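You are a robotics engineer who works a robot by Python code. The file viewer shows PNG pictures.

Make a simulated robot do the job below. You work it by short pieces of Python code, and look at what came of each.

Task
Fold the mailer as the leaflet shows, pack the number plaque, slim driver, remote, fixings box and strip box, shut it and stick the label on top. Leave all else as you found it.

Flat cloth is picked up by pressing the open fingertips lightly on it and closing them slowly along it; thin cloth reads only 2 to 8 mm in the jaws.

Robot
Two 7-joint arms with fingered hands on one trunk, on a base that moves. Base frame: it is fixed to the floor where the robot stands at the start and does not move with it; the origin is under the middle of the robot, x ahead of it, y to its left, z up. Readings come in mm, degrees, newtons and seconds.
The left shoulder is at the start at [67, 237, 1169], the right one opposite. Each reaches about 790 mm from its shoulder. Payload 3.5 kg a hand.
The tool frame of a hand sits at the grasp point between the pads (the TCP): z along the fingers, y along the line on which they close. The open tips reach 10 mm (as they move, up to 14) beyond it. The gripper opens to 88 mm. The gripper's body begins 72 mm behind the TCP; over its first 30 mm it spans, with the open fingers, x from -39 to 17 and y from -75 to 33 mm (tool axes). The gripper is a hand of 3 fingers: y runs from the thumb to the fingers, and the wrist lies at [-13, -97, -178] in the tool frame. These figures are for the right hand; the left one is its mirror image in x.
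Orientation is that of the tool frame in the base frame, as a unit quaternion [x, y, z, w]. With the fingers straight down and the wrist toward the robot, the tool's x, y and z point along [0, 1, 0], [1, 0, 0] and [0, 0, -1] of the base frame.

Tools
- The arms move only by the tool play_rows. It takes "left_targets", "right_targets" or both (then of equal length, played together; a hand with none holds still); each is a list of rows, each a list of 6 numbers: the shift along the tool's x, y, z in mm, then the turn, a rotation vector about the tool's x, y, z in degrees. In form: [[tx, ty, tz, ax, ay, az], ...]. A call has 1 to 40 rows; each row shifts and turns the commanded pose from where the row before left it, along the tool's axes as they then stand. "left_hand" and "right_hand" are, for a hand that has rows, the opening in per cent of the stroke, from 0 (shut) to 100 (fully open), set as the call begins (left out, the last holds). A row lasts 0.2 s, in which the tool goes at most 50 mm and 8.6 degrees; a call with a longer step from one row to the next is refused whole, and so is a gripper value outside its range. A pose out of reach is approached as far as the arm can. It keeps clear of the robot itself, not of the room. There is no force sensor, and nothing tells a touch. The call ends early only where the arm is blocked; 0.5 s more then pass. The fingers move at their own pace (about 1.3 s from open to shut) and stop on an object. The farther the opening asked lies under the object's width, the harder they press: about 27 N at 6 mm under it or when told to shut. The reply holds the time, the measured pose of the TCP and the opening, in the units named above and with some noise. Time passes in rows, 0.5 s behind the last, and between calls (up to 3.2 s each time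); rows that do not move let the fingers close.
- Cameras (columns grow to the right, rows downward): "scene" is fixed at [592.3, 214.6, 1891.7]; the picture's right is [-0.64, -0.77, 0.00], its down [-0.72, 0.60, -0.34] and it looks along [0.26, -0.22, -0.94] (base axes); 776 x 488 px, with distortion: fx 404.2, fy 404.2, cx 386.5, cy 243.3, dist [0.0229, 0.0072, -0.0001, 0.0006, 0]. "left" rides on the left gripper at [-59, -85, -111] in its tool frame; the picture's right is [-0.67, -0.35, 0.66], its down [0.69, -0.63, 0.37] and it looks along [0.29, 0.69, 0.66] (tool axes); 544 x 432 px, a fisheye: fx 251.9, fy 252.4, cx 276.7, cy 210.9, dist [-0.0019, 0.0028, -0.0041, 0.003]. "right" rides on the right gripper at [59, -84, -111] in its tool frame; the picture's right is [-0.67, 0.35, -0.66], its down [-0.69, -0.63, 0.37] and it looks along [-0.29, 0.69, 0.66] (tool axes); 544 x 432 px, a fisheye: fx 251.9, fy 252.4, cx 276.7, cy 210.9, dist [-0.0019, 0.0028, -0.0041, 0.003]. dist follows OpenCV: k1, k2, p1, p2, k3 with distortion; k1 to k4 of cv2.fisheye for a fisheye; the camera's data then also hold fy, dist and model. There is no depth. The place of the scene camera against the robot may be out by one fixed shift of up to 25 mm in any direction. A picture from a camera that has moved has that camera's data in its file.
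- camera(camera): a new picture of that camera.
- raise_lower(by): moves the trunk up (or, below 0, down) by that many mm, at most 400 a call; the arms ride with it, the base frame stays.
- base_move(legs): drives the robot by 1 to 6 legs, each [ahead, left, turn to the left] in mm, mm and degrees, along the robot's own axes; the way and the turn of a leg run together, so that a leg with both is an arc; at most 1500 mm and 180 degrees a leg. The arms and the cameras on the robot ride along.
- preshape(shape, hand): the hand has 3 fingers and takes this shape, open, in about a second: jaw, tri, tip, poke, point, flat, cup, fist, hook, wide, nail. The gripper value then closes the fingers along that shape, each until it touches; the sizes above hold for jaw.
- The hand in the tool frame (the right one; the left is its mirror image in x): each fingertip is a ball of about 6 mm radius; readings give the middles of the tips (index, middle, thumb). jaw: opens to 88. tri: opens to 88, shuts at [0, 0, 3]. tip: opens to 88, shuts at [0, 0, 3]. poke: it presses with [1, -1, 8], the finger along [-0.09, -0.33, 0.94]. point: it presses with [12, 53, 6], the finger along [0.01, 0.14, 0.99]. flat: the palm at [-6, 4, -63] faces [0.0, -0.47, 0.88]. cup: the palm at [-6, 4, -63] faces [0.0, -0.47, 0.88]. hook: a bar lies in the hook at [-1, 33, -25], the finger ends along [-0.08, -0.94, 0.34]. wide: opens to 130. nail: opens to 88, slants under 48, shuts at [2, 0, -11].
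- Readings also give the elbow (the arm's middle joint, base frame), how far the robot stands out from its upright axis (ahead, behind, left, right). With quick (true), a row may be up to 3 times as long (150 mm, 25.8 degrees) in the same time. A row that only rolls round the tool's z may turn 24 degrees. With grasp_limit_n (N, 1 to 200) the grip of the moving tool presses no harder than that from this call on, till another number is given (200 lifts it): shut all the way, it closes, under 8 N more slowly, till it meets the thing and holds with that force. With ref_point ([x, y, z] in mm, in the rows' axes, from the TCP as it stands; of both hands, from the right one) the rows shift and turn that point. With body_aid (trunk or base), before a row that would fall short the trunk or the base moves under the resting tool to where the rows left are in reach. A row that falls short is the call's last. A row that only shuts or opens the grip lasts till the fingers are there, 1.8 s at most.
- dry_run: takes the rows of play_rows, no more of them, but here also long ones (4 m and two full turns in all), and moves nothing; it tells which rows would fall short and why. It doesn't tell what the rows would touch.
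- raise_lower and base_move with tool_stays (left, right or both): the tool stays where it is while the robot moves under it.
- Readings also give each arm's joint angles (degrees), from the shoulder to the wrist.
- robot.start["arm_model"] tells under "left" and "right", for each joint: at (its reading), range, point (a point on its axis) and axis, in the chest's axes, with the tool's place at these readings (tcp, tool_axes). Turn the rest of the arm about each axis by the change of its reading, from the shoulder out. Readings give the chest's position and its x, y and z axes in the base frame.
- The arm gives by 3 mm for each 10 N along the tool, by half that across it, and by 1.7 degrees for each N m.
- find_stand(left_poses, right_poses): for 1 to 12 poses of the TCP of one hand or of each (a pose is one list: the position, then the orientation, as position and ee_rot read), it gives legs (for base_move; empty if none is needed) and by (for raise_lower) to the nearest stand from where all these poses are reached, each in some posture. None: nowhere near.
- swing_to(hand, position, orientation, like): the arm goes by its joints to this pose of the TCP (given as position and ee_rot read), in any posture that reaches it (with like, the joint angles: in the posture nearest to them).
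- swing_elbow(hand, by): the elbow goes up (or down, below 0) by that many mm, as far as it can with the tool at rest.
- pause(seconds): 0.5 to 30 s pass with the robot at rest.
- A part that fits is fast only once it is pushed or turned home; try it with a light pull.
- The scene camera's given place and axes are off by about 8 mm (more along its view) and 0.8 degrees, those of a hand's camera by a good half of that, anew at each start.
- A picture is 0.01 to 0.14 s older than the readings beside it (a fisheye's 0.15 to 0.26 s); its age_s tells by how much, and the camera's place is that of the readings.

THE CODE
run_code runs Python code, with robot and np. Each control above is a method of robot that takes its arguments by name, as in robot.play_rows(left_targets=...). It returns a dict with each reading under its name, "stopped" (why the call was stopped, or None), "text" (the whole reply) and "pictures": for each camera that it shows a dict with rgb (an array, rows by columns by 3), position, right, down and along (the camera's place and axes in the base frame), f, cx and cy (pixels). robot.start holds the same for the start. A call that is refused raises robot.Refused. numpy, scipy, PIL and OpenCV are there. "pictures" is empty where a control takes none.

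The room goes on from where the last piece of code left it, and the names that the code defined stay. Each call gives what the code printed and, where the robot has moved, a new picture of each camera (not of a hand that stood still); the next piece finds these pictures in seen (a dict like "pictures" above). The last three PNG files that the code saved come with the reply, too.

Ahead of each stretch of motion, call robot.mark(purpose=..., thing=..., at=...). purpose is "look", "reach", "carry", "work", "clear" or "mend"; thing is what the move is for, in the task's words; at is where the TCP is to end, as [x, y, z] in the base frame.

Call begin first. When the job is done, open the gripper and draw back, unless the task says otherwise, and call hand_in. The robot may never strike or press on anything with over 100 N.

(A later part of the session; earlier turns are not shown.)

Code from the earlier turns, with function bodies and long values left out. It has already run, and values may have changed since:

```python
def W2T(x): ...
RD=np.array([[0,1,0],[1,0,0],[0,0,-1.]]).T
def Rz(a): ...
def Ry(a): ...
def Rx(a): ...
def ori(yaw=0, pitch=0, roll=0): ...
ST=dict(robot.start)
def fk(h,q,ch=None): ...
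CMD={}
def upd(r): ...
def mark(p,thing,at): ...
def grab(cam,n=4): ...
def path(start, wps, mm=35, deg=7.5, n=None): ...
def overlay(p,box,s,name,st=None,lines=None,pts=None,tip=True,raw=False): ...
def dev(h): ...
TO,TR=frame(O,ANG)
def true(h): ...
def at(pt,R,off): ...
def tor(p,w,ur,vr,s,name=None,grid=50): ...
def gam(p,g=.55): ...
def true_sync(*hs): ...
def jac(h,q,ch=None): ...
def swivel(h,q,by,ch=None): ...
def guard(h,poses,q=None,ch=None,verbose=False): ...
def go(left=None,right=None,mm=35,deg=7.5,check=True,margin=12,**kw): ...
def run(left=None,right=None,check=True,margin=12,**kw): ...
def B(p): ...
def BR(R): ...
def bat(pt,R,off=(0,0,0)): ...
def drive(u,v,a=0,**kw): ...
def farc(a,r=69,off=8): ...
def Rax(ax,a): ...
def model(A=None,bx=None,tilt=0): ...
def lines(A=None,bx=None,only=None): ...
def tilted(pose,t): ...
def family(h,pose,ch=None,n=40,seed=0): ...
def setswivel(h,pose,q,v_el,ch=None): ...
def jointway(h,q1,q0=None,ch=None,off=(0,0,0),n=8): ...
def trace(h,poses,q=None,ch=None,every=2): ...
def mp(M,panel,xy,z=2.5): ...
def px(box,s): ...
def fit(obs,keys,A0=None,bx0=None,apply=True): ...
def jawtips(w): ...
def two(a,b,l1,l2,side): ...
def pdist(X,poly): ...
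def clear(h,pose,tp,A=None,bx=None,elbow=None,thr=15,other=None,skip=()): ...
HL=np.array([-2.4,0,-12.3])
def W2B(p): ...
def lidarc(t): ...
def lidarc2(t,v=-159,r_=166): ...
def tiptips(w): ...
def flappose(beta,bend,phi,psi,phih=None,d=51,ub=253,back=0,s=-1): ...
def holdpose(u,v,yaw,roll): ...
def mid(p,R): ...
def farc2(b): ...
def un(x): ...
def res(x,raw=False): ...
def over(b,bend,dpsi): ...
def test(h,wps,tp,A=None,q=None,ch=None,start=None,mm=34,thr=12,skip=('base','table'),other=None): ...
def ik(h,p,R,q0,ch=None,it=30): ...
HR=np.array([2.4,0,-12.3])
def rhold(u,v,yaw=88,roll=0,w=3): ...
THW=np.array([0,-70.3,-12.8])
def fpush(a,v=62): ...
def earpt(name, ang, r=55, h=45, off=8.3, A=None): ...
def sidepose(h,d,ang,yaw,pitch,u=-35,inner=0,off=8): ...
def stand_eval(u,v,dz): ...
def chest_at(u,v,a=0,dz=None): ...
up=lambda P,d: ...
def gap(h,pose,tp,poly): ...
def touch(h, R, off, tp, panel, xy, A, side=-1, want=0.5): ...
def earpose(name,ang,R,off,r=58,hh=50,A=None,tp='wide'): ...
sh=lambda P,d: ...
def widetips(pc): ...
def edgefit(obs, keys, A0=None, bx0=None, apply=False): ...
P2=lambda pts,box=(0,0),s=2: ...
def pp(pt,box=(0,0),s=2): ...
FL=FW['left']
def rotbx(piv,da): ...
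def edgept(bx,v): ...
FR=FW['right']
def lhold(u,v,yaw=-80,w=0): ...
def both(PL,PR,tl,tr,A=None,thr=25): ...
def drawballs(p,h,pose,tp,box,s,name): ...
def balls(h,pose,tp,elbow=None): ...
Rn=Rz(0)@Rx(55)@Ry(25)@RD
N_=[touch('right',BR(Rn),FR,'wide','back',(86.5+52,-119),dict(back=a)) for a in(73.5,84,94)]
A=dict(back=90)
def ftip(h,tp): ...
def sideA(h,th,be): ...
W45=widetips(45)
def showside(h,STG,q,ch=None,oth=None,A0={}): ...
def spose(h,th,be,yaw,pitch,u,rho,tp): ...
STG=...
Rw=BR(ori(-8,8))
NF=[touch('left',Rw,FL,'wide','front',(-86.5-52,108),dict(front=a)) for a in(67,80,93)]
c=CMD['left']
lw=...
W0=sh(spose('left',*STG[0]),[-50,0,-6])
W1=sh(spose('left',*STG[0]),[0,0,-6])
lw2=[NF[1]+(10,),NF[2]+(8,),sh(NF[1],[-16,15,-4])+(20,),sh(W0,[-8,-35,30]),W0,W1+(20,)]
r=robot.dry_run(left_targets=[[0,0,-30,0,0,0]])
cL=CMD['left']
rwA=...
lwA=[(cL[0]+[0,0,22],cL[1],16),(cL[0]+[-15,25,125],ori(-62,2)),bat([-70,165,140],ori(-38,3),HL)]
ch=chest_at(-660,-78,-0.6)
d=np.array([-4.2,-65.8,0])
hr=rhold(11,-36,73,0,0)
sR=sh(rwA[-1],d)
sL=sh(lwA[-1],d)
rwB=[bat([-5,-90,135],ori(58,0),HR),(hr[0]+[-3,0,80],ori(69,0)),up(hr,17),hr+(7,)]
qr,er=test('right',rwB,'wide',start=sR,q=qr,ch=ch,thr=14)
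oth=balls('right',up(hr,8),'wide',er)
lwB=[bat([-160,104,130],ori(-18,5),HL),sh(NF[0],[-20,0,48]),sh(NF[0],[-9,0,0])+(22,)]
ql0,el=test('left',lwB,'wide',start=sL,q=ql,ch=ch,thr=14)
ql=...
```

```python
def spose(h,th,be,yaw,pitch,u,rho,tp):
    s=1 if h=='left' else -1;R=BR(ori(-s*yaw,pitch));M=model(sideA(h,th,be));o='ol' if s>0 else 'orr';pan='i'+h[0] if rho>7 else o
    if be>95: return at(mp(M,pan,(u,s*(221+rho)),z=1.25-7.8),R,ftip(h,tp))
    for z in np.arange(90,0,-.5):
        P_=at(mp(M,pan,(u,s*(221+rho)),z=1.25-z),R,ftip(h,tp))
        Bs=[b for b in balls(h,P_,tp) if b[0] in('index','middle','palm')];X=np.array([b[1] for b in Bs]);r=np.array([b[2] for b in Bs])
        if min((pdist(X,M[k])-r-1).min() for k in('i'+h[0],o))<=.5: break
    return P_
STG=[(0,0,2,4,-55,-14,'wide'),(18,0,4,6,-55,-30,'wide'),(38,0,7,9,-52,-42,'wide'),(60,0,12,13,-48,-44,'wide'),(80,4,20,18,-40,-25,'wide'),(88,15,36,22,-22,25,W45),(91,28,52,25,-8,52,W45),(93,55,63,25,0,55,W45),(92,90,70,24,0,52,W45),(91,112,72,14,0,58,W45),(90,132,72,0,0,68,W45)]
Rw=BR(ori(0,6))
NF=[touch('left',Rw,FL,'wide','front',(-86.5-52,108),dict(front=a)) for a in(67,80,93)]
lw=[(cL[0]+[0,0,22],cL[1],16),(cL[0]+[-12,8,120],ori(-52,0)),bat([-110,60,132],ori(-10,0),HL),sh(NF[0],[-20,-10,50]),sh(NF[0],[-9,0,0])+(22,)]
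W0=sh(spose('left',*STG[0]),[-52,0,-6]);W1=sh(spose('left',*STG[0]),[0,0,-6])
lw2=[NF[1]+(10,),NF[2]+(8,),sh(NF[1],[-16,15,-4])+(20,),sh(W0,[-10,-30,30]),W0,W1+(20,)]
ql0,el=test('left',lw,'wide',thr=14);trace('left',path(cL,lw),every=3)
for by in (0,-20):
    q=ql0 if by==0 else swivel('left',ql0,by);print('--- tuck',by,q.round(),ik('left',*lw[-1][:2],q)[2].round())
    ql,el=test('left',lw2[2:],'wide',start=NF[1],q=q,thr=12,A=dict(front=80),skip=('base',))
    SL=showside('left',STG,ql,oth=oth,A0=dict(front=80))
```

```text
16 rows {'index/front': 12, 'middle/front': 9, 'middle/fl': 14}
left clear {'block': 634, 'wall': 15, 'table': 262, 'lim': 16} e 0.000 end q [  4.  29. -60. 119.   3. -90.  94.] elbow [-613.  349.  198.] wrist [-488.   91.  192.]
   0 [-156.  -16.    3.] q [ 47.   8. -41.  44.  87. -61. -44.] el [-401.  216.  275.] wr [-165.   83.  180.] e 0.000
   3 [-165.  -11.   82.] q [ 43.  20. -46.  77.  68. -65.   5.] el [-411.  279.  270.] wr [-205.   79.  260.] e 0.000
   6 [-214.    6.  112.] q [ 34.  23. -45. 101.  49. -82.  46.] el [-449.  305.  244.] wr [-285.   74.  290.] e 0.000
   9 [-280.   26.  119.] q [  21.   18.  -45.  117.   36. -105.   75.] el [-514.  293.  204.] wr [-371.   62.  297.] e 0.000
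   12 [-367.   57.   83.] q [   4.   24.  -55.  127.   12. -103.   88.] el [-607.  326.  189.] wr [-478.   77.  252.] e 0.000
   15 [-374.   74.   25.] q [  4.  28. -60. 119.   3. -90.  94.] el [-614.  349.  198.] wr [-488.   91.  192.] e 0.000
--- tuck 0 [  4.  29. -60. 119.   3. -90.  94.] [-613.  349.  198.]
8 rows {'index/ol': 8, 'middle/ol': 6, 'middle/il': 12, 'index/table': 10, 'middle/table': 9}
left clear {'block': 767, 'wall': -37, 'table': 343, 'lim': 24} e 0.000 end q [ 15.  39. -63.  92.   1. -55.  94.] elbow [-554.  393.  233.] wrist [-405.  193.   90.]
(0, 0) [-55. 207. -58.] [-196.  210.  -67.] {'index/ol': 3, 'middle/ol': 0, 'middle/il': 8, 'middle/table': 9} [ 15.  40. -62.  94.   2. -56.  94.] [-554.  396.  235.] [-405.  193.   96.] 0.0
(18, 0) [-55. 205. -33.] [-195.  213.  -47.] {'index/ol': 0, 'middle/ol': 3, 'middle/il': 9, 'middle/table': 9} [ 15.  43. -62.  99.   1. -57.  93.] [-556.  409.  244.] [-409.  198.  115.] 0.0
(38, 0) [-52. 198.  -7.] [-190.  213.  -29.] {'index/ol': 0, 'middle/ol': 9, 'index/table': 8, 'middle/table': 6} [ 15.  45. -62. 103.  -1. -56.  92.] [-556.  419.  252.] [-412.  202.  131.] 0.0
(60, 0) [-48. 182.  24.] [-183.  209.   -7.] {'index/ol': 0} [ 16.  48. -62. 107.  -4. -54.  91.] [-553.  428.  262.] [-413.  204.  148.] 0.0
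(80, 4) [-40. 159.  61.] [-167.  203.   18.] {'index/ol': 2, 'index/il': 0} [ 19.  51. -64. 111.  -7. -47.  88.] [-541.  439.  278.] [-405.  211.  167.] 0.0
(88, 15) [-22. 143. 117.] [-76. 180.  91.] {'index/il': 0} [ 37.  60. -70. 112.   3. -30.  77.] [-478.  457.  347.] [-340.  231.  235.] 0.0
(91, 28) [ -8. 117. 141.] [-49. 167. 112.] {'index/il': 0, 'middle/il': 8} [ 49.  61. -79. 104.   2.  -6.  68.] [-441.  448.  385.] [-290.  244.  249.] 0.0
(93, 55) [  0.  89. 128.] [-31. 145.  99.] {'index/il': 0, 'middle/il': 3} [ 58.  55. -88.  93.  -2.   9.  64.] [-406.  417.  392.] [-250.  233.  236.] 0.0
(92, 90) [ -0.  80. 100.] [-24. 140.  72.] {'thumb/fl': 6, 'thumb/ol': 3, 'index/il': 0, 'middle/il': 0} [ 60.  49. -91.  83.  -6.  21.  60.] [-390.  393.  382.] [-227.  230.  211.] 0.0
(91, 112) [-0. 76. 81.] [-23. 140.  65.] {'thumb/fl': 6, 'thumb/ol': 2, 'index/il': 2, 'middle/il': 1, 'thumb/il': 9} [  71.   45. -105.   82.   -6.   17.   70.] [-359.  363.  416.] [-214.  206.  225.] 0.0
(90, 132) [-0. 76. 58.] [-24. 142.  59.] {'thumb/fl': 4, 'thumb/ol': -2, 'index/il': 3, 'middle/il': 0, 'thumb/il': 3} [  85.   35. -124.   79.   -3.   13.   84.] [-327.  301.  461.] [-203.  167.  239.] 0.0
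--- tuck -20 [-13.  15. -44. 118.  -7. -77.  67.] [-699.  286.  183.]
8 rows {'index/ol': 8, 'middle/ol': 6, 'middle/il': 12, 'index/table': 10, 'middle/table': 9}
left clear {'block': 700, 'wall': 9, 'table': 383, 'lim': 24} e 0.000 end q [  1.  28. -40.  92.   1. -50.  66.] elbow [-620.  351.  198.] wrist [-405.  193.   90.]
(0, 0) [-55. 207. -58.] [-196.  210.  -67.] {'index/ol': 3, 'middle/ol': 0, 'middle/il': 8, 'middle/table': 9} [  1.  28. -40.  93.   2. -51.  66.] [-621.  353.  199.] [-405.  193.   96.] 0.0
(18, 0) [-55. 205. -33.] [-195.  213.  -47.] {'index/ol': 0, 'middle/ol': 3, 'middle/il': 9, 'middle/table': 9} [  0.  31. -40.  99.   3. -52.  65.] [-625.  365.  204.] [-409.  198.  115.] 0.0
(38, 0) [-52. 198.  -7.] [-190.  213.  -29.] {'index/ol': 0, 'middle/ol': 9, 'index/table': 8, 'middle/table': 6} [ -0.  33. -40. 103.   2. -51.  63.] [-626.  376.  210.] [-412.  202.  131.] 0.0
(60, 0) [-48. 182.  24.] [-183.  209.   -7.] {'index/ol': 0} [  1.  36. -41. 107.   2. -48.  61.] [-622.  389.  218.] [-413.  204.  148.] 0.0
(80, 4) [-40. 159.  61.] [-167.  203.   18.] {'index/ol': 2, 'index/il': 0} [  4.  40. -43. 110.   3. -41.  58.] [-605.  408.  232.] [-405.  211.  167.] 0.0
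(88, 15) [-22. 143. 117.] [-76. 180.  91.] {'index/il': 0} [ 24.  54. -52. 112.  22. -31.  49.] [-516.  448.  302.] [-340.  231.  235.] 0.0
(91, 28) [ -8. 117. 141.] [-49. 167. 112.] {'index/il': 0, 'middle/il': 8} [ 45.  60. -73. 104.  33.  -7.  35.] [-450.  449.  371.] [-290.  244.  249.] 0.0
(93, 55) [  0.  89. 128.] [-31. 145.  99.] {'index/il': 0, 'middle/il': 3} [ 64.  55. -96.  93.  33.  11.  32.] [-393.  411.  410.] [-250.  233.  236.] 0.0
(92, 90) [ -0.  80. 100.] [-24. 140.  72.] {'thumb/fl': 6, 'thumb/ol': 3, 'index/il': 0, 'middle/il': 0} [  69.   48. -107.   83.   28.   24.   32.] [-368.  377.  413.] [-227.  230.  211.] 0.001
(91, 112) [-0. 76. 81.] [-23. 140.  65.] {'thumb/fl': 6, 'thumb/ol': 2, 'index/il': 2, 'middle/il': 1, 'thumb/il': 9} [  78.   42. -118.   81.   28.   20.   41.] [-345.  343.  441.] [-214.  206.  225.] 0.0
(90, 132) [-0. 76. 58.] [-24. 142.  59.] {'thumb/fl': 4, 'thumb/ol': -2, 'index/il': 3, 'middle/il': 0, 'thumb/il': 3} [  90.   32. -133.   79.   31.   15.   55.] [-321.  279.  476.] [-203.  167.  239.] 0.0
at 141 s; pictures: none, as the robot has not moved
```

```python
q=swivel('left',ql0,-80);print(q.round(),ik('left',*lw[-1][:2],q)[2].round())
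ql,el=test('left',lw2[2:],'wide',start=NF[1],q=q,thr=12,A=dict(front=80),skip=('base',))
SL=showside('left',STG,ql,oth=oth,A0=dict(front=80))
q=ql
for p_ in path(W1,SL[:5]): q=ik('left',*p_,q)[0]
q=swivel('left',q,-80);print(q.round(),ik('left',*SL[4],q)[2].round())
_=showside('left',STG[4:],q,oth=oth,A0=dict(front=80))
```

```text
[-13.  15. -44. 118.  -7. -77.  67.] [-699.  286.  183.]
8 rows {'index/ol': 8, 'middle/ol': 6, 'middle/il': 12, 'index/table': 10, 'middle/table': 9}
left clear {'block': 700, 'wall': 9, 'table': 383, 'lim': 24} e 0.000 end q [  1.  28. -40.  92.   1. -50.  66.] elbow [-620.  351.  198.] wrist [-405.  193.   90.]
(0, 0) [-55. 207. -58.] [-196.  210.  -67.] {'index/ol': 3, 'middle/ol': 0, 'middle/il': 8, 'middle/table': 9} [  1.  28. -40.  93.   2. -51.  66.] [-621.  353.  199.] [-405.  193.   96.] 0.0
(18, 0) [-55. 205. -33.] [-195.  213.  -47.] {'index/ol': 0, 'middle/ol': 3, 'middle/il': 9, 'middle/table': 9} [  0.  31. -40.  99.   3. -52.  65.] [-625.  365.  204.] [-409.  198.  115.] 0.0
(38, 0) [-52. 198.  -7.] [-190.  213.  -29.] {'index/ol': 0, 'middle/ol': 9, 'index/table': 8, 'middle/table': 6} [ -0.  33. -40. 103.   2. -51.  63.] [-626.  376.  210.] [-412.  202.  131.] 0.0
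(60, 0) [-48. 182.  24.] [-183.  209.   -7.] {'index/ol': 0} [  1.  36. -41. 107.   2. -48.  61.] [-622.  389.  218.] [-413.  204.  148.] 0.0
(80, 4) [-40. 159.  61.] [-167.  203.   18.] {'index/ol': 2, 'index/il': 0} [  4.  40. -43. 110.   3. -41.  58.] [-605.  408.  232.] [-405.  211.  167.] 0.0
(88, 15) [-22. 143. 117.] [-76. 180.  91.] {'index/il': 0} [ 24.  54. -52. 112.  22. -31.  49.] [-516.  448.  302.] [-340.  231.  235.] 0.0
(91, 28) [ -8. 117. 141.] [-49. 167. 112.] {'index/il': 0, 'middle/il': 8} [ 45.  60. -73. 104.  33.  -7.  35.] [-450.  449.  371.] [-290.  244.  249.] 0.0
(93, 55) [  0.  89. 128.] [-31. 145.  99.] {'index/il': 0, 'middle/il': 3} [ 64.  55. -96.  93.  33.  11.  32.] [-393.  411.  410.] [-250.  233.  236.] 0.0
(92, 90) [ -0.  80. 100.] [-24. 140.  72.] {'thumb/fl': 6, 'thumb/ol': 3, 'index/il': 0, 'middle/il': 0} [  69.   48. -107.   83.   28.   24.   32.] [-368.  377.  413.] [-227.  230.  211.] 0.001
(91, 112) [-0. 76. 81.] [-23. 140.  65.] {'thumb/fl': 6, 'thumb/ol': 2, 'index/il': 2, 'middle/il': 1, 'thumb/il': 9} [  78.   42. -118.   81.   28.   20.   41.] [-345.  343.  441.] [-214.  206.  225.] 0.0
(90, 132) [-0. 76. 58.] [-24. 142.  59.] {'thumb/fl': 4, 'thumb/ol': -2, 'index/il': 3, 'middle/il': 0, 'thumb/il': 3} [  90.   32. -133.   79.   31.   15.   55.] [-321.  279.  476.] [-203.  167.  239.] 0.0
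[-13.   2.  -8. 109.  34. -49. -13.] [-692.  235.  176.]
(80, 4) [-40. 159.  61.] [-167.  203.   18.] {'index/ol': 2, 'index/il': 0} [-13.   2.  -8. 109.  34. -49. -13.] [-692.  235.  176.] [-406.  211.  167.] 0.001
(88, 15) [-22. 143. 117.] [-76. 180.  91.] {'index/il': 0} [  1.  14.  -9. 111.  56. -62. -12.] [-615.  294.  179.] [-340.  231.  235.] 0.0
(91, 28) [ -8. 117. 141.] [-49. 167. 112.] {'index/il': 0, 'middle/il': 8} [ 11.  21. -12. 103.  78. -64. -24.] [-560.  329.  199.] [-290.  244.  249.] 0.0
(93, 55) [  0.  89. 128.] [-31. 145.  99.] {'index/il': 0, 'middle/il': 3} [ 18.  22. -15.  92.  90. -67. -36.] [-521.  324.  210.] [-250.  233.  236.] 0.0
(92, 90) [ -0.  80. 100.] [-24. 140.  72.] {'thumb/fl': 6, 'thumb/ol': 3, 'index/il': 0, 'middle/il': 0} [ 22.  20. -17.  81.  98. -71. -46.] [-501.  315.  216.] [-227.  230.  211.] 0.0
(91, 112) [-0. 76. 81.] [-23. 140.  65.] {'thumb/fl': 6, 'thumb/ol': 2, 'index/il': 2, 'middle/il': 1, 'thumb/il': 9} [ 27.  22. -22.  80.  91. -74. -37.] [-480.  314.  227.] [-214.  206.  225.] 0.0
(90, 132) [-0. 76. 58.] [-24. 142.  59.] {'thumb/fl': 4, 'thumb/ol': -2, 'index/il': 3, 'middle/il': 0, 'thumb/il': 3} [ 32.  22. -30.  79.  82. -79. -24.] [-454.  307.  242.] [-203.  168.  239.] 0.0
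at 141 s; pictures: none, as the robot has not moved
```

```python
back=sh(NF[1],[-28,10,0])
qa=ql0
for p_ in path(lw[-1][:2],[NF[2],back]): qa=ik('left',*p_,qa)[0]
W0=sh(spose('left',*STG[0]),[-66,0,0])
qb=qa
for p_ in path(back,[W0]): qb=ik('left',*p_,qb)[0]
for vel in (170,200):
    qc=setswivel('left',W0,qb,vel);print(vel,qa.round(),qc.round())
    for t in np.linspace(0,1,9):
        P0,R0,pts=fk('left',qa+(qc-qa)*t);P_=(W2T(P0),TR.T@R0);print('  ',W2B(P_[0]+P_[1]@FL).round(),W2T(pts[3]).round(),clear('left',P_,'wide',dict(front=80),thr=30))
    ql,el=test('left',[W1],'wide',start=W0,q=qc,thr=12,A=dict(front=80),skip=('base',))
    _=showside('left',STG,ql,oth=oth,A0=dict(front=80))
```

```text
170 [  3.  30. -59. 122.   4. -91.  93.] [-24. -10.  -3. 101.  13. -41.  -6.]
   [-131.  117.   52.] [-616.  358.  201.] {'index/front': 28, 'middle/front': 28, 'middle/fl': 27}
   [-118.  104.   44.] [-633.  336.  191.] {'index/front': 17, 'middle/front': 15, 'middle/fl': 19}
   [-106.   99.   37.] [-649.  313.  184.] {'index/front': 6, 'middle/front': 3, 'middle/fl': 14}
   [-95. 100.  29.] [-666.  290.  179.] {'index/base': 22, 'middle/base': 19, 'index/front': -3, 'middle/front': -6, 'index/fl': 26, 'middle/fl': 8, 'middle/ol': 29}
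   [-87. 109.  19.] [-683.  266.  177.] {'index/base': 10, 'middle/base': 8, 'palm/front': 29, 'index/front': -7, 'middle/front': -8, 'palm/fl': 28, 'index/fl': 15, 'middle/fl': -2, 'index/ol': 28, 'middle/ol': 15}
   [-83. 125.   5.] [-699.  243.  178.] {'index/base': -3, 'middle/base': -6, 'palm/front': 29, 'index/front': -7, 'middle/front': -3, 'palm/fl': 29, 'index/fl': -1, 'middle/fl': -3, 'index/ol': 8, 'middle/ol': -6}
   [-87. 148. -12.] [-714.  219.  181.] {'index/base': 2, 'middle/base': 16, 'index/front': 6, 'middle/front': 19, 'index/fl': 7, 'middle/fl': 21, 'index/ol': -3, 'middle/ol': -5}
   [-99. 175. -33.] [-728.  195.  186.] {'index/ol': 16, 'middle/ol': 10}
   [-121.  205.  -58.] [-740.  171.  194.] {}
2 rows {'index/ol': 8, 'middle/ol': 6, 'middle/il': 12, 'index/table': 10, 'middle/table': 9}
left clear {'block': 579, 'wall': 179, 'table': 428, 'lim': 12} e 0.000 end q [-11. -11.   2.  91.  11. -44.  -3.] elbow [-677.  174.  179.] wrist [-405.  193.   90.]
(0, 0) [-55. 207. -58.] [-196.  210.  -67.] {'index/ol': 3, 'middle/ol': 0, 'middle/il': 8, 'middle/table': 9} [-11. -11.   2.  92.  12. -45.  -3.] [-679.  173.  179.] [-405.  193.   96.] 0.0
(18, 0) [-55. 205. -33.] [-195.  213.  -47.] {'index/ol': 0, 'middle/ol': 3, 'middle/il': 9, 'middle/table': 9} [-13. -10.   0.  98.  15. -47.  -4.] [-688.  179.  180.] [-409.  198.  115.] 0.0
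(38, 0) [-52. 198.  -7.] [-190.  213.  -29.] {'index/ol': 0, 'middle/ol': 9, 'index/table': 8, 'middle/table': 6} [-14.  -7.  -2. 102.  19. -48.  -6.] [-695.  189.  179.] [-412.  202.  131.] 0.0
(60, 0) [-48. 182.  24.] [-183.  209.   -7.] {'index/ol': 0} [-15.  -4.  -5. 106.  25. -49.  -9.] [-699.  206.  178.] [-413.  204.  148.] 0.0
(80, 4) [-40. 159.  61.] [-167.  203.   18.] {'index/ol': 2, 'index/il': 0} [-13.   3.  -8. 109.  34. -49. -12.] [-691.  239.  176.] [-405.  211.  167.] 0.0
(88, 15) [-22. 143. 117.] [-76. 180.  91.] {'index/il': 0} [  1.  15. -10. 111.  56. -61. -11.] [-614.  299.  181.] [-340.  231.  235.] 0.0
(91, 28) [ -8. 117. 141.] [-49. 167. 112.] {'index/il': 0, 'middle/il': 8} [ 11.  23. -13. 103.  79. -63. -24.] [-559.  334.  201.] [-290.  244.  249.] 0.0
(93, 55) [  0.  89. 128.] [-31. 145.  99.] {'index/il': 0, 'middle/il': 3} [ 19.  22. -16.  92.  91. -66. -36.] [-520.  327.  212.] [-250.  233.  236.] 0.0
(92, 90) [ -0.  80. 100.] [-24. 140.  72.] {'thumb/fl': 6, 'thumb/ol': 3, 'index/il': 0, 'middle/il': 0} [ 22.  21. -18.  81.  98. -70. -46.] [-500.  318.  218.] [-227.  230.  211.] 0.0
(91, 112) [-0. 76. 81.] [-23. 140.  65.] {'thumb/fl': 6, 'thumb/ol': 2, 'index/il': 2, 'middle/il': 1, 'thumb/il': 9} [ 27.  22. -24.  80.  91. -73. -37.] [-479.  318.  229.] [-214.  206.  225.] 0.0
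(90, 132) [-0. 76. 58.] [-24. 142.  59.] {'thumb/fl': 4, 'thumb/ol': -2, 'index/il': 3, 'middle/il': 0, 'thumb/il': 3} [ 33.  23. -31.  79.  82. -78. -23.] [-453.  310.  244.] [-203.  168.  239.] 0.0
200 [  3.  30. -59. 122.   4. -91.  93.] [-23.  -4.  -8. 101.   8. -41.   6.]
   [-131.  117.   52.] [-616.  358.  201.] {'index/front': 28, 'middle/front': 28, 'middle/fl': 27}
   [-120.  108.   42.] [-632.  339.  193.] {'index/front': 19, 'middle/front': 18, 'middle/fl': 20}
   [-110.  105.   33.] [-649.  321.  186.] {'middle/base': 30, 'index/front': 11, 'middle/front': 8, 'index/fl': 28, 'middle/fl': 13}
   [-101.  107.   24.] [-666.  301.  182.] {'index/base': 19, 'middle/base': 17, 'index/front': 4, 'middle/front': 1, 'index/fl': 23, 'middle/fl': 5, 'middle/ol': 23}
   [-94. 116.  12.] [-682.  282.  179.] {'index/base': 7, 'middle/base': 3, 'index/front': 0, 'middle/front': -4, 'index/fl': 13, 'middle/fl': -4, 'index/ol': 20, 'middle/ol': 7}
   [-92. 131.  -1.] [-698.  262.  179.] {'index/base': -1, 'middle/base': 0, 'index/front': 0, 'middle/front': 3, 'index/fl': 1, 'middle/fl': 4, 'index/ol': 3, 'middle/ol': -3}
   [-94. 151. -18.] [-714.  242.  181.] {'index/base': 11, 'middle/base': 21, 'index/front': 14, 'middle/front': 25, 'index/fl': 14, 'middle/fl': 25, 'index/ol': 6, 'middle/ol': 3}
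   [-103.  176.  -37.] [-729.  222.  184.] {'index/ol': 21, 'middle/ol': 14}
   [-121.  205.  -58.] [-742.  202.  190.] {}
2 rows {'index/ol': 8, 'middle/ol': 6, 'middle/il': 12, 'index/table': 10, 'middle/table': 9}
left clear {'block': 610, 'wall': 161, 'table': 428, 'lim': 18} e 0.000 end q [-11.  -4.  -4.  91.   9. -44.   8.] elbow [-679.  204.  175.] wrist [-405.  193.   90.]
(0, 0) [-55. 207. -58.] [-196.  210.  -67.] {'index/ol': 3, 'middle/ol': 0, 'middle/il': 8, 'middle/table': 9} [-11.  -4.  -5.  92.   9. -45.   8.] [-681.  203.  175.] [-405.  193.   96.] 0.0
(18, 0) [-55. 205. -33.] [-195.  213.  -47.] {'index/ol': 0, 'middle/ol': 3, 'middle/il': 9, 'middle/table': 9} [-13.  -3.  -6.  98.  13. -47.   7.] [-690.  211.  176.] [-409.  198.  115.] 0.0
(38, 0) [-52. 198.  -7.] [-190.  213.  -29.] {'index/ol': 0, 'middle/ol': 9, 'index/table': 8, 'middle/table': 6} [-14.  -0.  -8. 102.  16. -48.   5.] [-695.  223.  177.] [-412.  202.  131.] 0.0
(60, 0) [-48. 182.  24.] [-183.  209.   -7.] {'index/ol': 0} [-14.   3. -11. 106.  21. -47.   2.] [-697.  241.  177.] [-413.  204.  148.] 0.0
(80, 4) [-40. 159.  61.] [-167.  203.   18.] {'index/ol': 2, 'index/il': 0} [-11.  10. -14. 109.  30. -46.  -1.] [-685.  276.  179.] [-405.  211.  167.] 0.0
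(88, 15) [-22. 143. 117.] [-76. 180.  91.] {'index/il': 0} [  3.  24. -17. 111.  53. -54.  -4.] [-602.  341.  195.] [-340.  231.  235.] 0.0
(91, 28) [ -8. 117. 141.] [-49. 167. 112.] {'index/il': 0, 'middle/il': 8} [ 14.  33. -22. 103.  79. -51. -21.] [-544.  376.  226.] [-290.  244.  249.] 0.0
(93, 55) [  0.  89. 128.] [-31. 145.  99.] {'index/il': 0, 'middle/il': 3} [ 22.  32. -27.  92.  95. -54. -36.] [-505.  364.  236.] [-250.  233.  236.] 0.0
(92, 90) [ -0.  80. 100.] [-24. 140.  72.] {'thumb/fl': 6, 'thumb/ol': 3, 'index/il': 0, 'middle/il': 0} [ 26.  29. -29.  82. 104. -59. -48.] [-487.  349.  238.] [-227.  230.  211.] 0.0
(91, 112) [-0. 76. 81.] [-23. 140.  65.] {'thumb/fl': 6, 'thumb/ol': 2, 'index/il': 2, 'middle/il': 1, 'thumb/il': 9} [ 31.  30. -35.  81.  97. -62. -38.] [-463.  347.  252.] [-214.  206.  225.] 0.0
(90, 132) [-0. 76. 58.] [-24. 142.  59.] {'thumb/fl': 4, 'thumb/ol': -2, 'index/il': 3, 'middle/il': 0, 'thumb/il': 3} [ 38.  30. -43.  79.  87. -68. -22.] [-434.  336.  270.] [-203.  168.  239.] 0.0
at 141 s; pictures: none, as the robot has not moved
```

```python
Rw=BR(ori(0,22))
NF=[touch('left',Rw,THW,'wide','front',(-86.5-55,88),dict(front=a)) for a in(67,80,93)]
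print([(W2B(P_[0]+P_[1]@THW).round(),clear('left',P_,'wide',dict(front=a),thr=20,other=oth)) for P_,a in zip(NF,(67,80,93))])
lw=[(cL[0]+[0,0,22],cL[1],16),(cL[0]+[-8,12,118],ori(-52,0)),bat([-70,75,132],ori(-8,8),HL),sh(NF[0],[-14,0,38]),sh(NF[0],[-9,0,0])+(22,)]
ql0,el=test('left',lw,'wide',thr=14);trace('left',path(cL,lw),every=4)
W0=sh(spose('left',*STG[0]),[-52,0,-6]);W1=sh(spose('left',*STG[0]),[0,0,-6])
lw2=[NF[1]+(10,),NF[2]+(8,),sh(NF[1],[-12,4,4])+(20,),bat([-60,150,122],ori(0,16),FL),bat([-122,188,104],ori(0,8),FL),bat([-122,205,10],ori(-2,4),FL),W0,W1+(20,)]
for by in (0,-80):
    q=ql0 if by==0 else swivel('left',ql0,by);print('--- tuck',by,q.round(),ik('left',*lw[-1][:2],q)[2].round())
    ql,el=test('left',lw2[3:],'wide',start=lw2[2][:2],q=q,thr=12,A=dict(front=80),skip=('base',),other=oth)
    _=showside('left',STG[:5],ql,oth=oth,A0=dict(front=80))
```

```text
[(array([-156.,   88.,   32.]), {'thumb/front': 3, 'thumbbase/front': 0}), (array([-129.,   88.,   50.]), {'thumb/front': 0, 'thumbbase/front': 8}), (array([-105.,   88.,   58.]), {'thumb/front': 0, 'thumbbase/front': 14})]
15 rows {'thumb/front': 12, 'thumbbase/front': 8}
left clear {'block': 633, 'wall': 54, 'table': 262, 'lim': 28} e 0.000 end q [  8.  20. -53. 107. -15. -74.  89.] elbow [-587.  310.  187.] wrist [-427.   71.  175.]
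   0 [-156.  -16.    3.] q [ 47.   8. -41.  44.  87. -61. -44.] el [-401.  216.  275.] wr [-165.   83.  180.] e 0.000
   4 [-164.   -5.  105.] q [ 43.  21. -45.  83.  64. -70.  17.] el [-411.  288.  273.] wr [-214.   80.  283.] e 0.000
   8 [-218.   26.  115.] q [ 26.  21. -42. 107.  35. -85.  57.] el [-486.  306.  221.] wr [-317.   82.  283.] e 0.000
   12 [-273.   52.   87.] q [  8.  20. -50. 115.  -8. -82.  83.] el [-585.  309.  187.] wr [-426.   72.  219.] e 0.000
   14 [-271.   53.   46.] q [  8.  20. -53. 107. -15. -74.  89.] el [-587.  310.  187.] wr [-427.   71.  175.] e 0.000
--- tuck 0 [  8.  20. -53. 107. -15. -74.  89.] [-587.  310.  187.]
13 rows {'index/ol': 8, 'middle/ol': 6, 'middle/il': 12, 'index/table': 10, 'middle/table': 9}
left clear {'block': 736, 'wall': -42, 'table': 350, 'lim': 10} e 0.000 end q [  7.  34. -50.  92.   0. -52.  79.] elbow [-591.  375.  213.] wrist [-405.  193.   90.]
(0, 0) [-55. 207. -58.] [-196.  210.  -67.] {'index/ol': 3, 'middle/ol': 0, 'middle/il': 8, 'middle/table': 9} [  7.  34. -50.  94.   1. -53.  79.] [-591.  377.  214.] [-405.  193.   96.] 0.0
(18, 0) [-55. 205. -33.] [-195.  213.  -47.] {'index/ol': 0, 'middle/ol': 3, 'middle/il': 9, 'middle/table': 9} [  6.  37. -50.  99.   2. -54.  78.] [-595.  390.  222.] [-409.  198.  115.] 0.0
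(38, 0) [-52. 198.  -7.] [-190.  213.  -29.] {'index/ol': 0, 'middle/ol': 9, 'index/table': 8, 'middle/table': 6} [  6.  39. -50. 103.   1. -53.  77.] [-595.  400.  228.] [-412.  202.  131.] 0.0
(60, 0) [-48. 182.  24.] [-183.  209.   -7.] {'index/ol': 0} [  7.  42. -50. 107.  -1. -50.  75.] [-591.  411.  237.] [-413.  204.  148.] 0.0
(80, 4) [-40. 159.  61.] [-167.  203.   18.] {'index/ol': 2, 'index/il': 0} [ 10.  46. -52. 110.  -2. -43.  72.] [-577.  426.  252.] [-405.  211.  167.] 0.0
--- tuck -80 [ -5.   6. -38. 106. -24. -59.  64.] [-656.  245.  172.]
13 rows {'index/ol': 8, 'middle/ol': 6, 'middle/il': 12, 'index/table': 10, 'middle/table': 9}
left clear {'block': 664, 'wall': 30, 'table': 401, 'lim': 11} e 0.000 end q [ -4.  20. -30.  91.   2. -47.  51.] elbow [-645.  318.  185.] wrist [-405.  193.   90.]
(0, 0) [-55. 207. -58.] [-196.  210.  -67.] {'index/ol': 3, 'middle/ol': 0, 'middle/il': 8, 'middle/table': 9} [ -4.  20. -30.  93.   3. -49.  51.] [-647.  320.  186.] [-405.  193.   96.] 0.0
(18, 0) [-55. 205. -33.] [-195.  213.  -47.] {'index/ol': 0, 'middle/ol': 3, 'middle/il': 9, 'middle/table': 9} [ -5.  23. -30.  98.   5. -50.  50.] [-652.  332.  190.] [-409.  198.  115.] 0.0
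(38, 0) [-52. 198.  -7.] [-190.  213.  -29.] {'index/ol': 0, 'middle/ol': 9, 'index/table': 8, 'middle/table': 6} [ -5.  25. -31. 102.   5. -49.  48.] [-654.  343.  195.] [-412.  202.  131.] 0.0
(60, 0) [-48. 182.  24.] [-183.  209.   -7.] {'index/ol': 0} [ -5.  28. -32. 107.   6. -46.  46.] [-650.  358.  201.] [-413.  204.  148.] 0.0
(80, 4) [-40. 159.  61.] [-167.  203.   18.] {'index/ol': 2, 'index/il': 0} [ -1.  34. -35. 110.  10. -41.  42.] [-631.  382.  214.] [-405.  211.  167.] 0.0
at 141 s; pictures: none, as the robot has not moved
```

```python
Rw=BR(ori(0,6))
NF=[touch('left',Rw,FL,'wide','front',(-86.5-54,108),dict(front=a)) for a in(67,80,94)]
lw=[(cL[0]+[0,0,22],cL[1],16),(cL[0]+[-12,8,120],ori(-52,0)),bat([-110,60,132],ori(-10,0),HL),sh(NF[0],[-20,-10,50]),sh(NF[0],[-9,0,0])+(22,)]
rw=[sh(N_[1],[7,0,0])+(14,),bat([106,-162,50],Rn,FR),bat([36,-192,66],Rz(5)@Rx(40)@Ry(20)@RD,FR),bat([-20,-135,150],ori(32,0,8),HR),bat([-2,-70,132],ori(60,0),HR),(hr[0]+[-3,0,78],ori(69,0)),up(hr,17),hr+(7,)]
test('right',rw[2:],'wide',start=rw[1],thr=14)
PR=path(CMD['right'],rw);PL=[cL]*3+path(cL,lw,n=len(PR)-4);print(len(PL),len(PR));both(PL,PR,'wide','wide')
mark('reach','front wall',NF[0][0])
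run(left=PL,right=PR)
pS=grab('scene');pL=grab('left');pR=grab('right')
overlay(pL,(0,0,544,432),2,'l.png',lines=lines())
overlay(pR,(0,0,544,432),2,'r.png',lines=lines());
```

```text
18 rows {'middle/lr': 3, 'thumb/fr': 10, 'cam/fr': 3, 'thumb/br': 14, 'flange/br': 9}
right clear {'block': 43, 'wall': 543, 'table': 264, 'lim': 37} e 0.001 end q [ 38.  14. -35.  55.  81. -62. -40.] elbow [-437. -289.  247.] wrist [-188. -173.  164.]
19 20
hands (80, 11, 'index', 'index')
left clear {'block': 621, 'wall': 15, 'table': 262, 'lim': 16} e 0.000 end q [  4.  28. -60. 120.   3. -91.  94.] elbow [-613.  349.  198.] wrist [-488.   91.  194.]
right clear {'block': 43, 'wall': 543, 'table': 264, 'lim': 37} e 0.001 end q [ 38.  14. -35.  55.  81. -62. -40.] elbow [-437. -289.  247.] wrist [-188. -173.  164.]
dry 20 rows ok
t 146.5 stopped None base [-655.8  -12.2   -0.6] chest z 1253.5
left [-372.8   73.    29.4]  err [ 0.6 -1.   2. ] rot [-0.  -0.1  0.1] w 129.7 wide elbow [-623.  342.  193.] q [  1.  27. -57. 120.   2. -90.  90.]
    tips [[-5.2, 70.1, -12.0], [10.0, 70.9, -10.4], [0.0, -71.0, -13.3]] -> [[-304.6, 65.6, 48.7], [-303.1, 80.7, 47.2], [-444.8, 75.5, 35.1]]
right [-164.7  -75.    -3.6]  err [2.7 0.1 8.7] rot [ 0.4 -0.6  0. ] w 129.9 wide elbow [-437. -294.  244.] q [ 37.  15. -34.  58.  80. -63. -38.]
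    tips [[4.9, 70.6, -13.1], [-8.7, 72.1, -12.2], [0.1, -71.8, -13.9]] -> [[-146.6, -6.9, 10.8], [-133.3, -9.9, 10.1], [-188.4, -143.1, 8.8]]
at 147 s; pictures: scene, right, left, l.png, r.png
```

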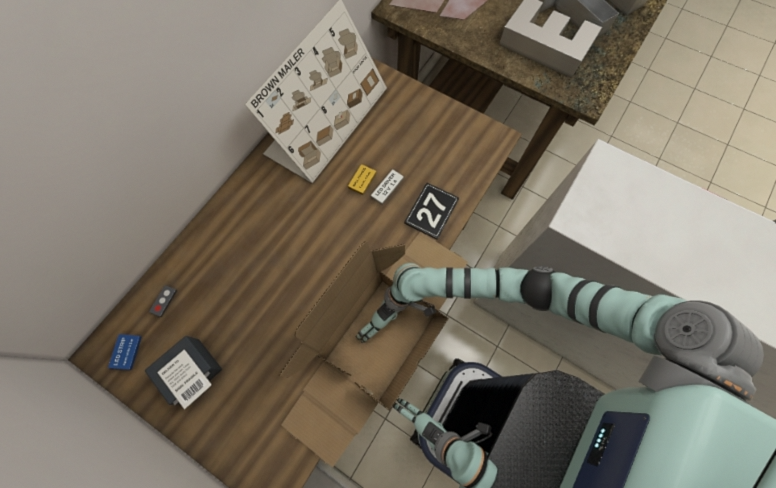

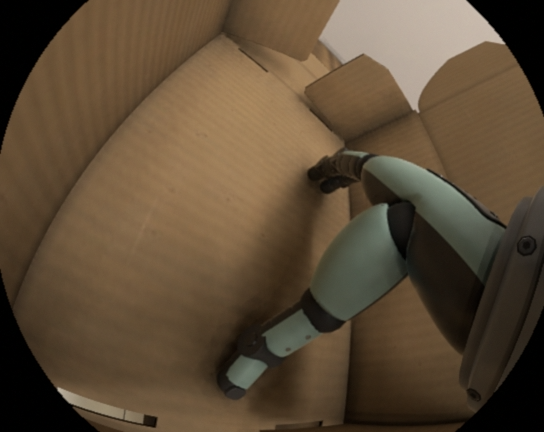

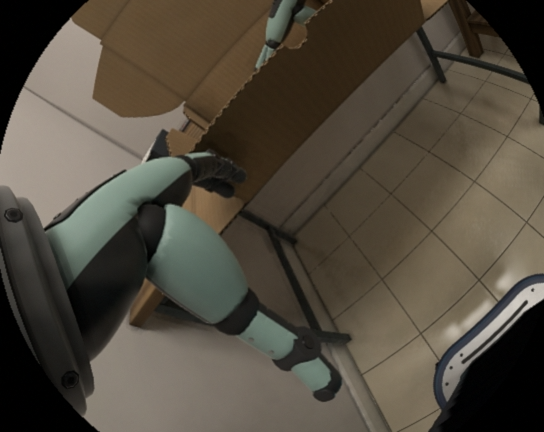

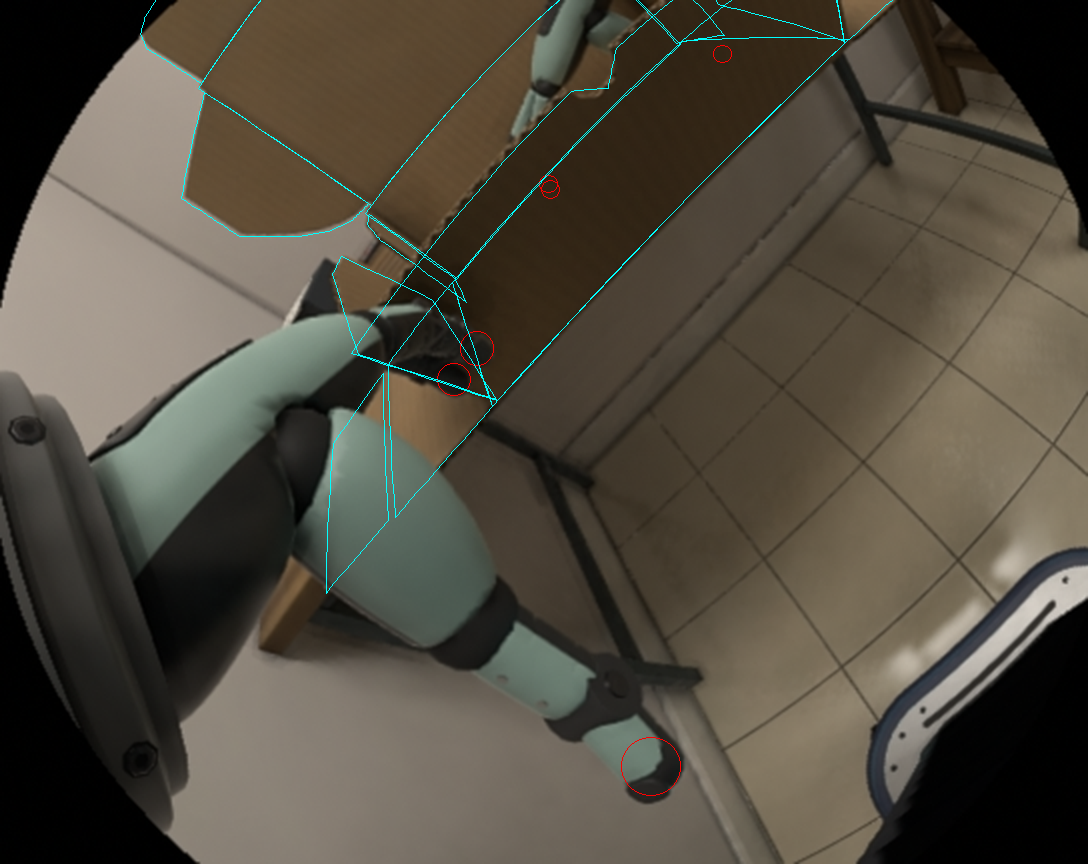

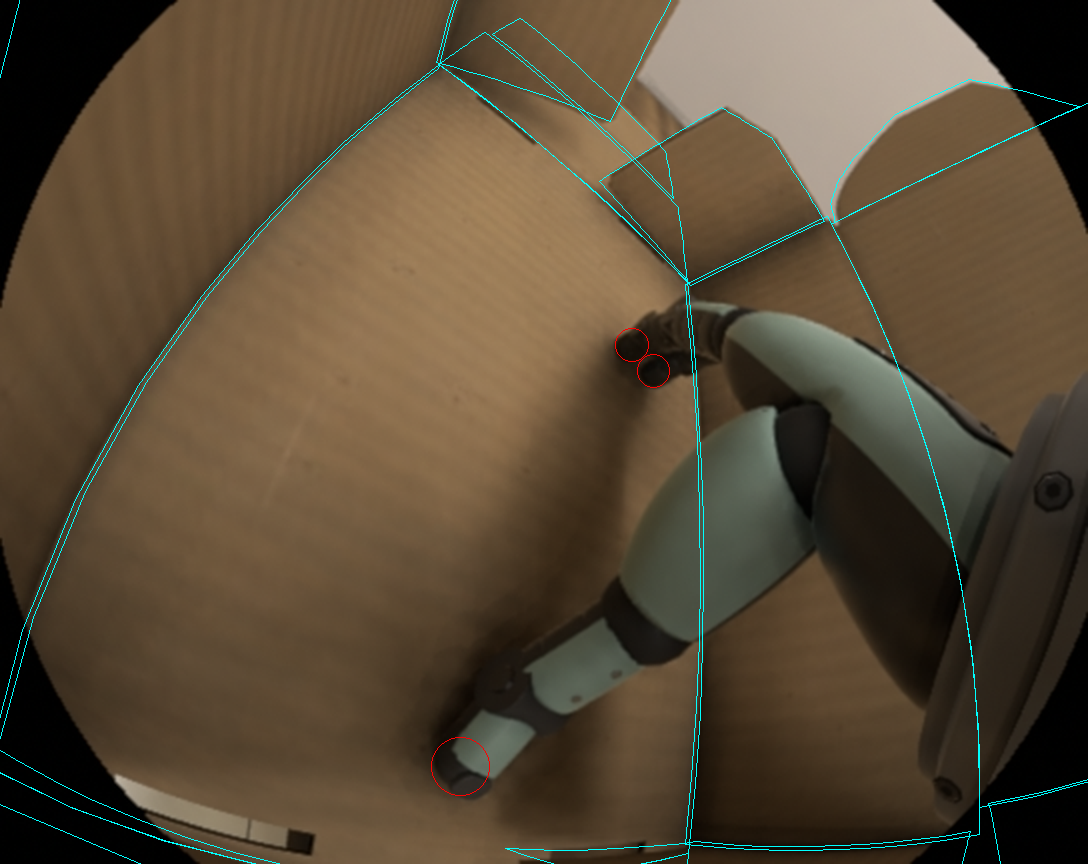

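```python
mark('work','front wall',NF[2][0])
go(left=[NF[1]+(11,),NF[2]+(8,)],quiet=True)
print(dev('left'));pL=grab('left');pR=grab('right');overlay(pR,(100,0,544,250),2.4,'a.png',lines=lines(dict(front=91)))
W0=sh(spose('left',*STG[0]),[-52,0,-6]);W1=sh(spose('left',*STG[0]),[0,0,-6])
lw2=[sh(NF[1],[-14,12,-4])+(20,),sh(W0,[-10,-30,30]),W0,W1+(20,)]
mark('reach','left side wall',W1[0])
r=robot.swing_elbow(hand='left',by=-30);upd(r);print(W2T(ST['left_elbow']).round(),dev('left'))
go(left=lw2,margin=5)
pS=grab('scene');pL=grab('left');pR=grab('right')
A=dict(front=80)
overlay(pL,(0,0,544,432),2,'l.png',lines=lines(A))
overlay(pR,(100,0,544,250),2.4,'r.png',lines=lines(A));
```

```text
left clear {'block': 743, 'wall': 23, 'table': 360, 'lim': 24} e 0.001 end q [  6.  26. -54. 117.   7. -90.  88.] elbow [-597.  336.  194.] wrist [-449.   90.  204.]
dry 5 rows ok
(array([-0.9,  0.6,  1.5]), array([ 0.02, -0.15,  0.23]))
[-647.  295.  182.] (array([-1.2,  0.6,  1. ]), array([-0.05, -0.05,  0.23]))
left clear {'block': 713, 'wall': -5, 'table': 373, 'lim': 25} e 0.000 end q [  4.  31. -45.  92.   1. -51.  73.] elbow [-605.  364.  206.] wrist [-405.  193.   90.]
dry 9 rows ok
Traceback (most recent call last):
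  File "code113", line 9, in <module>
    go(left=lw2,margin=5)
    ~~^^^^^^^^^^^^^^^^^^^
  File "code26", line 49, in go
    return run(P.get('left'),P.get('right'),check=check,margin=margin,**kw)
  File "code26", line 55, in run
    if not ok: raise RuntimeError('not clear')
               ^^^^^^^^^^^^^^^^^^^^^^^^^^^^^^^
RuntimeError: not clear
at 149 s; pictures: scene, left, a.png
```

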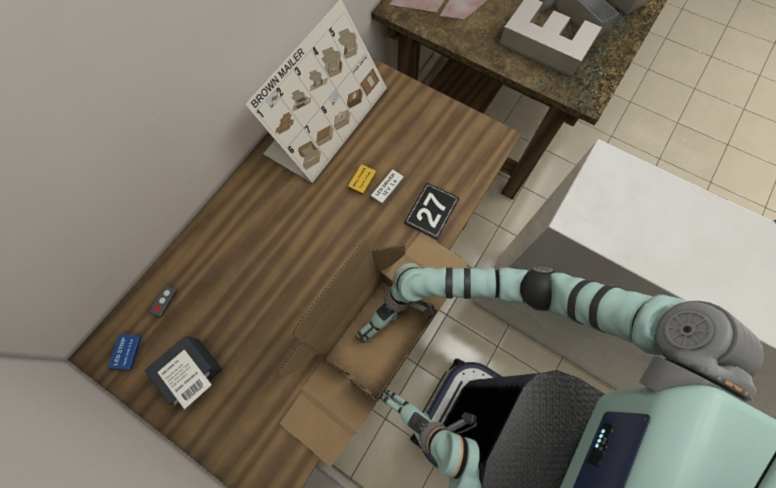

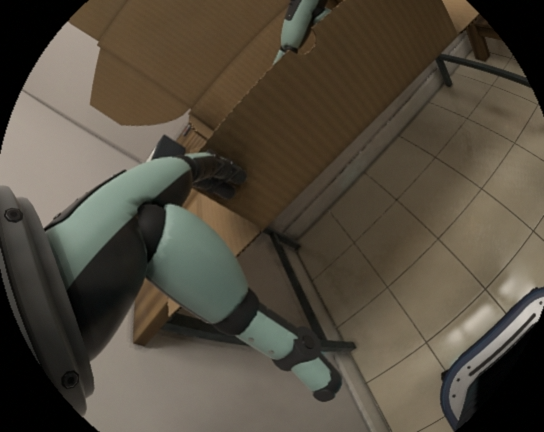

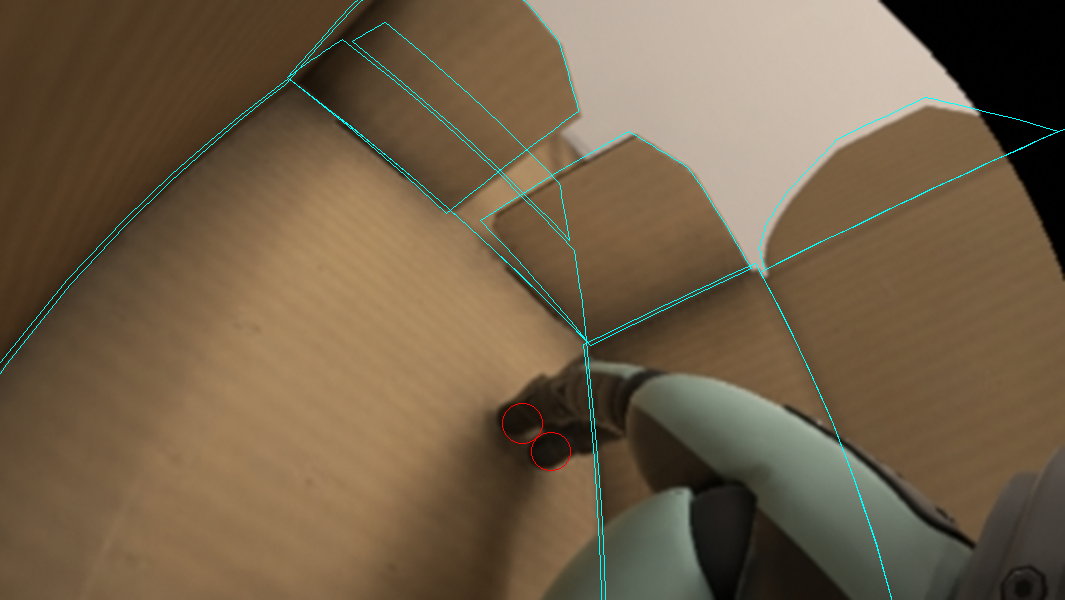

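```python
STG[0]=(0,0,-14,4,-55,-16,'wide');STG[1]=(18,0,-6,6,-55,-30,'wide');STG[2]=(38,0,2,9,-52,-42,'wide')
W0=sh(spose('left',*STG[0]),[-52,0,-6]);W1=sh(spose('left',*STG[0]),[0,0,-6])
lw2=[sh(NF[1],[-14,12,-4])+(20,),sh(W0,[-10,-30,30]),W0,W1+(20,)]
test('left',lw2[1:],'wide',start=lw2[0][:2],thr=12,A=dict(front=80),skip=('base',))
go(left=lw2,margin=0)
pS=grab('scene');pL=grab('left');pR=grab('right')
A=dict(front=80)
overlay(pL,(0,0,544,432),2,'l.png',lines=lines(A))
overlay(pR,(100,0,544,250),2.4,'r.png',lines=lines(A));
```

```text
7 rows {'palm/ol': 11, 'index/ol': 6, 'middle/ol': 6, 'index/table': 8, 'middle/table': 11}
left clear {'block': 706, 'wall': 53, 'table': 377, 'lim': 30} e 0.000 end q [  1.  19. -39.  89.  -7. -64.  85.] elbow [-621.  306.  183.] wrist [-404.  142.   91.]
left clear {'block': 704, 'wall': 52, 'table': 378, 'lim': 25} e 0.000 end q [  1.  19. -39.  89.  -7. -64.  84.] elbow [-621.  306.  182.] wrist [-404.  142.   91.]
dry 8 rows ok
t 151.1 stopped None base [-655.8  -12.2   -0.6] chest z 1253.0
left [-295.5  153.   -78.6]  err [-0.7  1.1  1.4] rot [ 0.   0.1 -0.1] w 130.0 wide elbow [-623.  304.  181.] q [  0.  18. -39.  91.  -7. -65.  84.]
    tips [[-5.2, 70.1, -12.0], [8.8, 71.6, -11.1], [0.0, -71.0, -13.3]] -> [[-226.8, 162.2, -61.8], [-228.2, 176.3, -62.6], [-365.7, 138.2, -70.3]]
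right [-162.5  -73.4   -3.4]  err [5.  1.7 8.9] rot [ 0.3 -0.8 -0.3] w 129.9 wide elbow [-434. -293.  242.] q [ 37.  15. -34.  58.  80. -63. -38.]
    tips [[3.9, 69.8, -12.3], [-8.9, 71.3, -10.7], [1.2, -71.3, -12.4]] -> [[-143.3, -6.5, 10.2], [-130.7, -9.3, 8.8], [-187.4, -140.5, 7.5]]
at 151 s; pictures: scene, left, l.png, r.png
```

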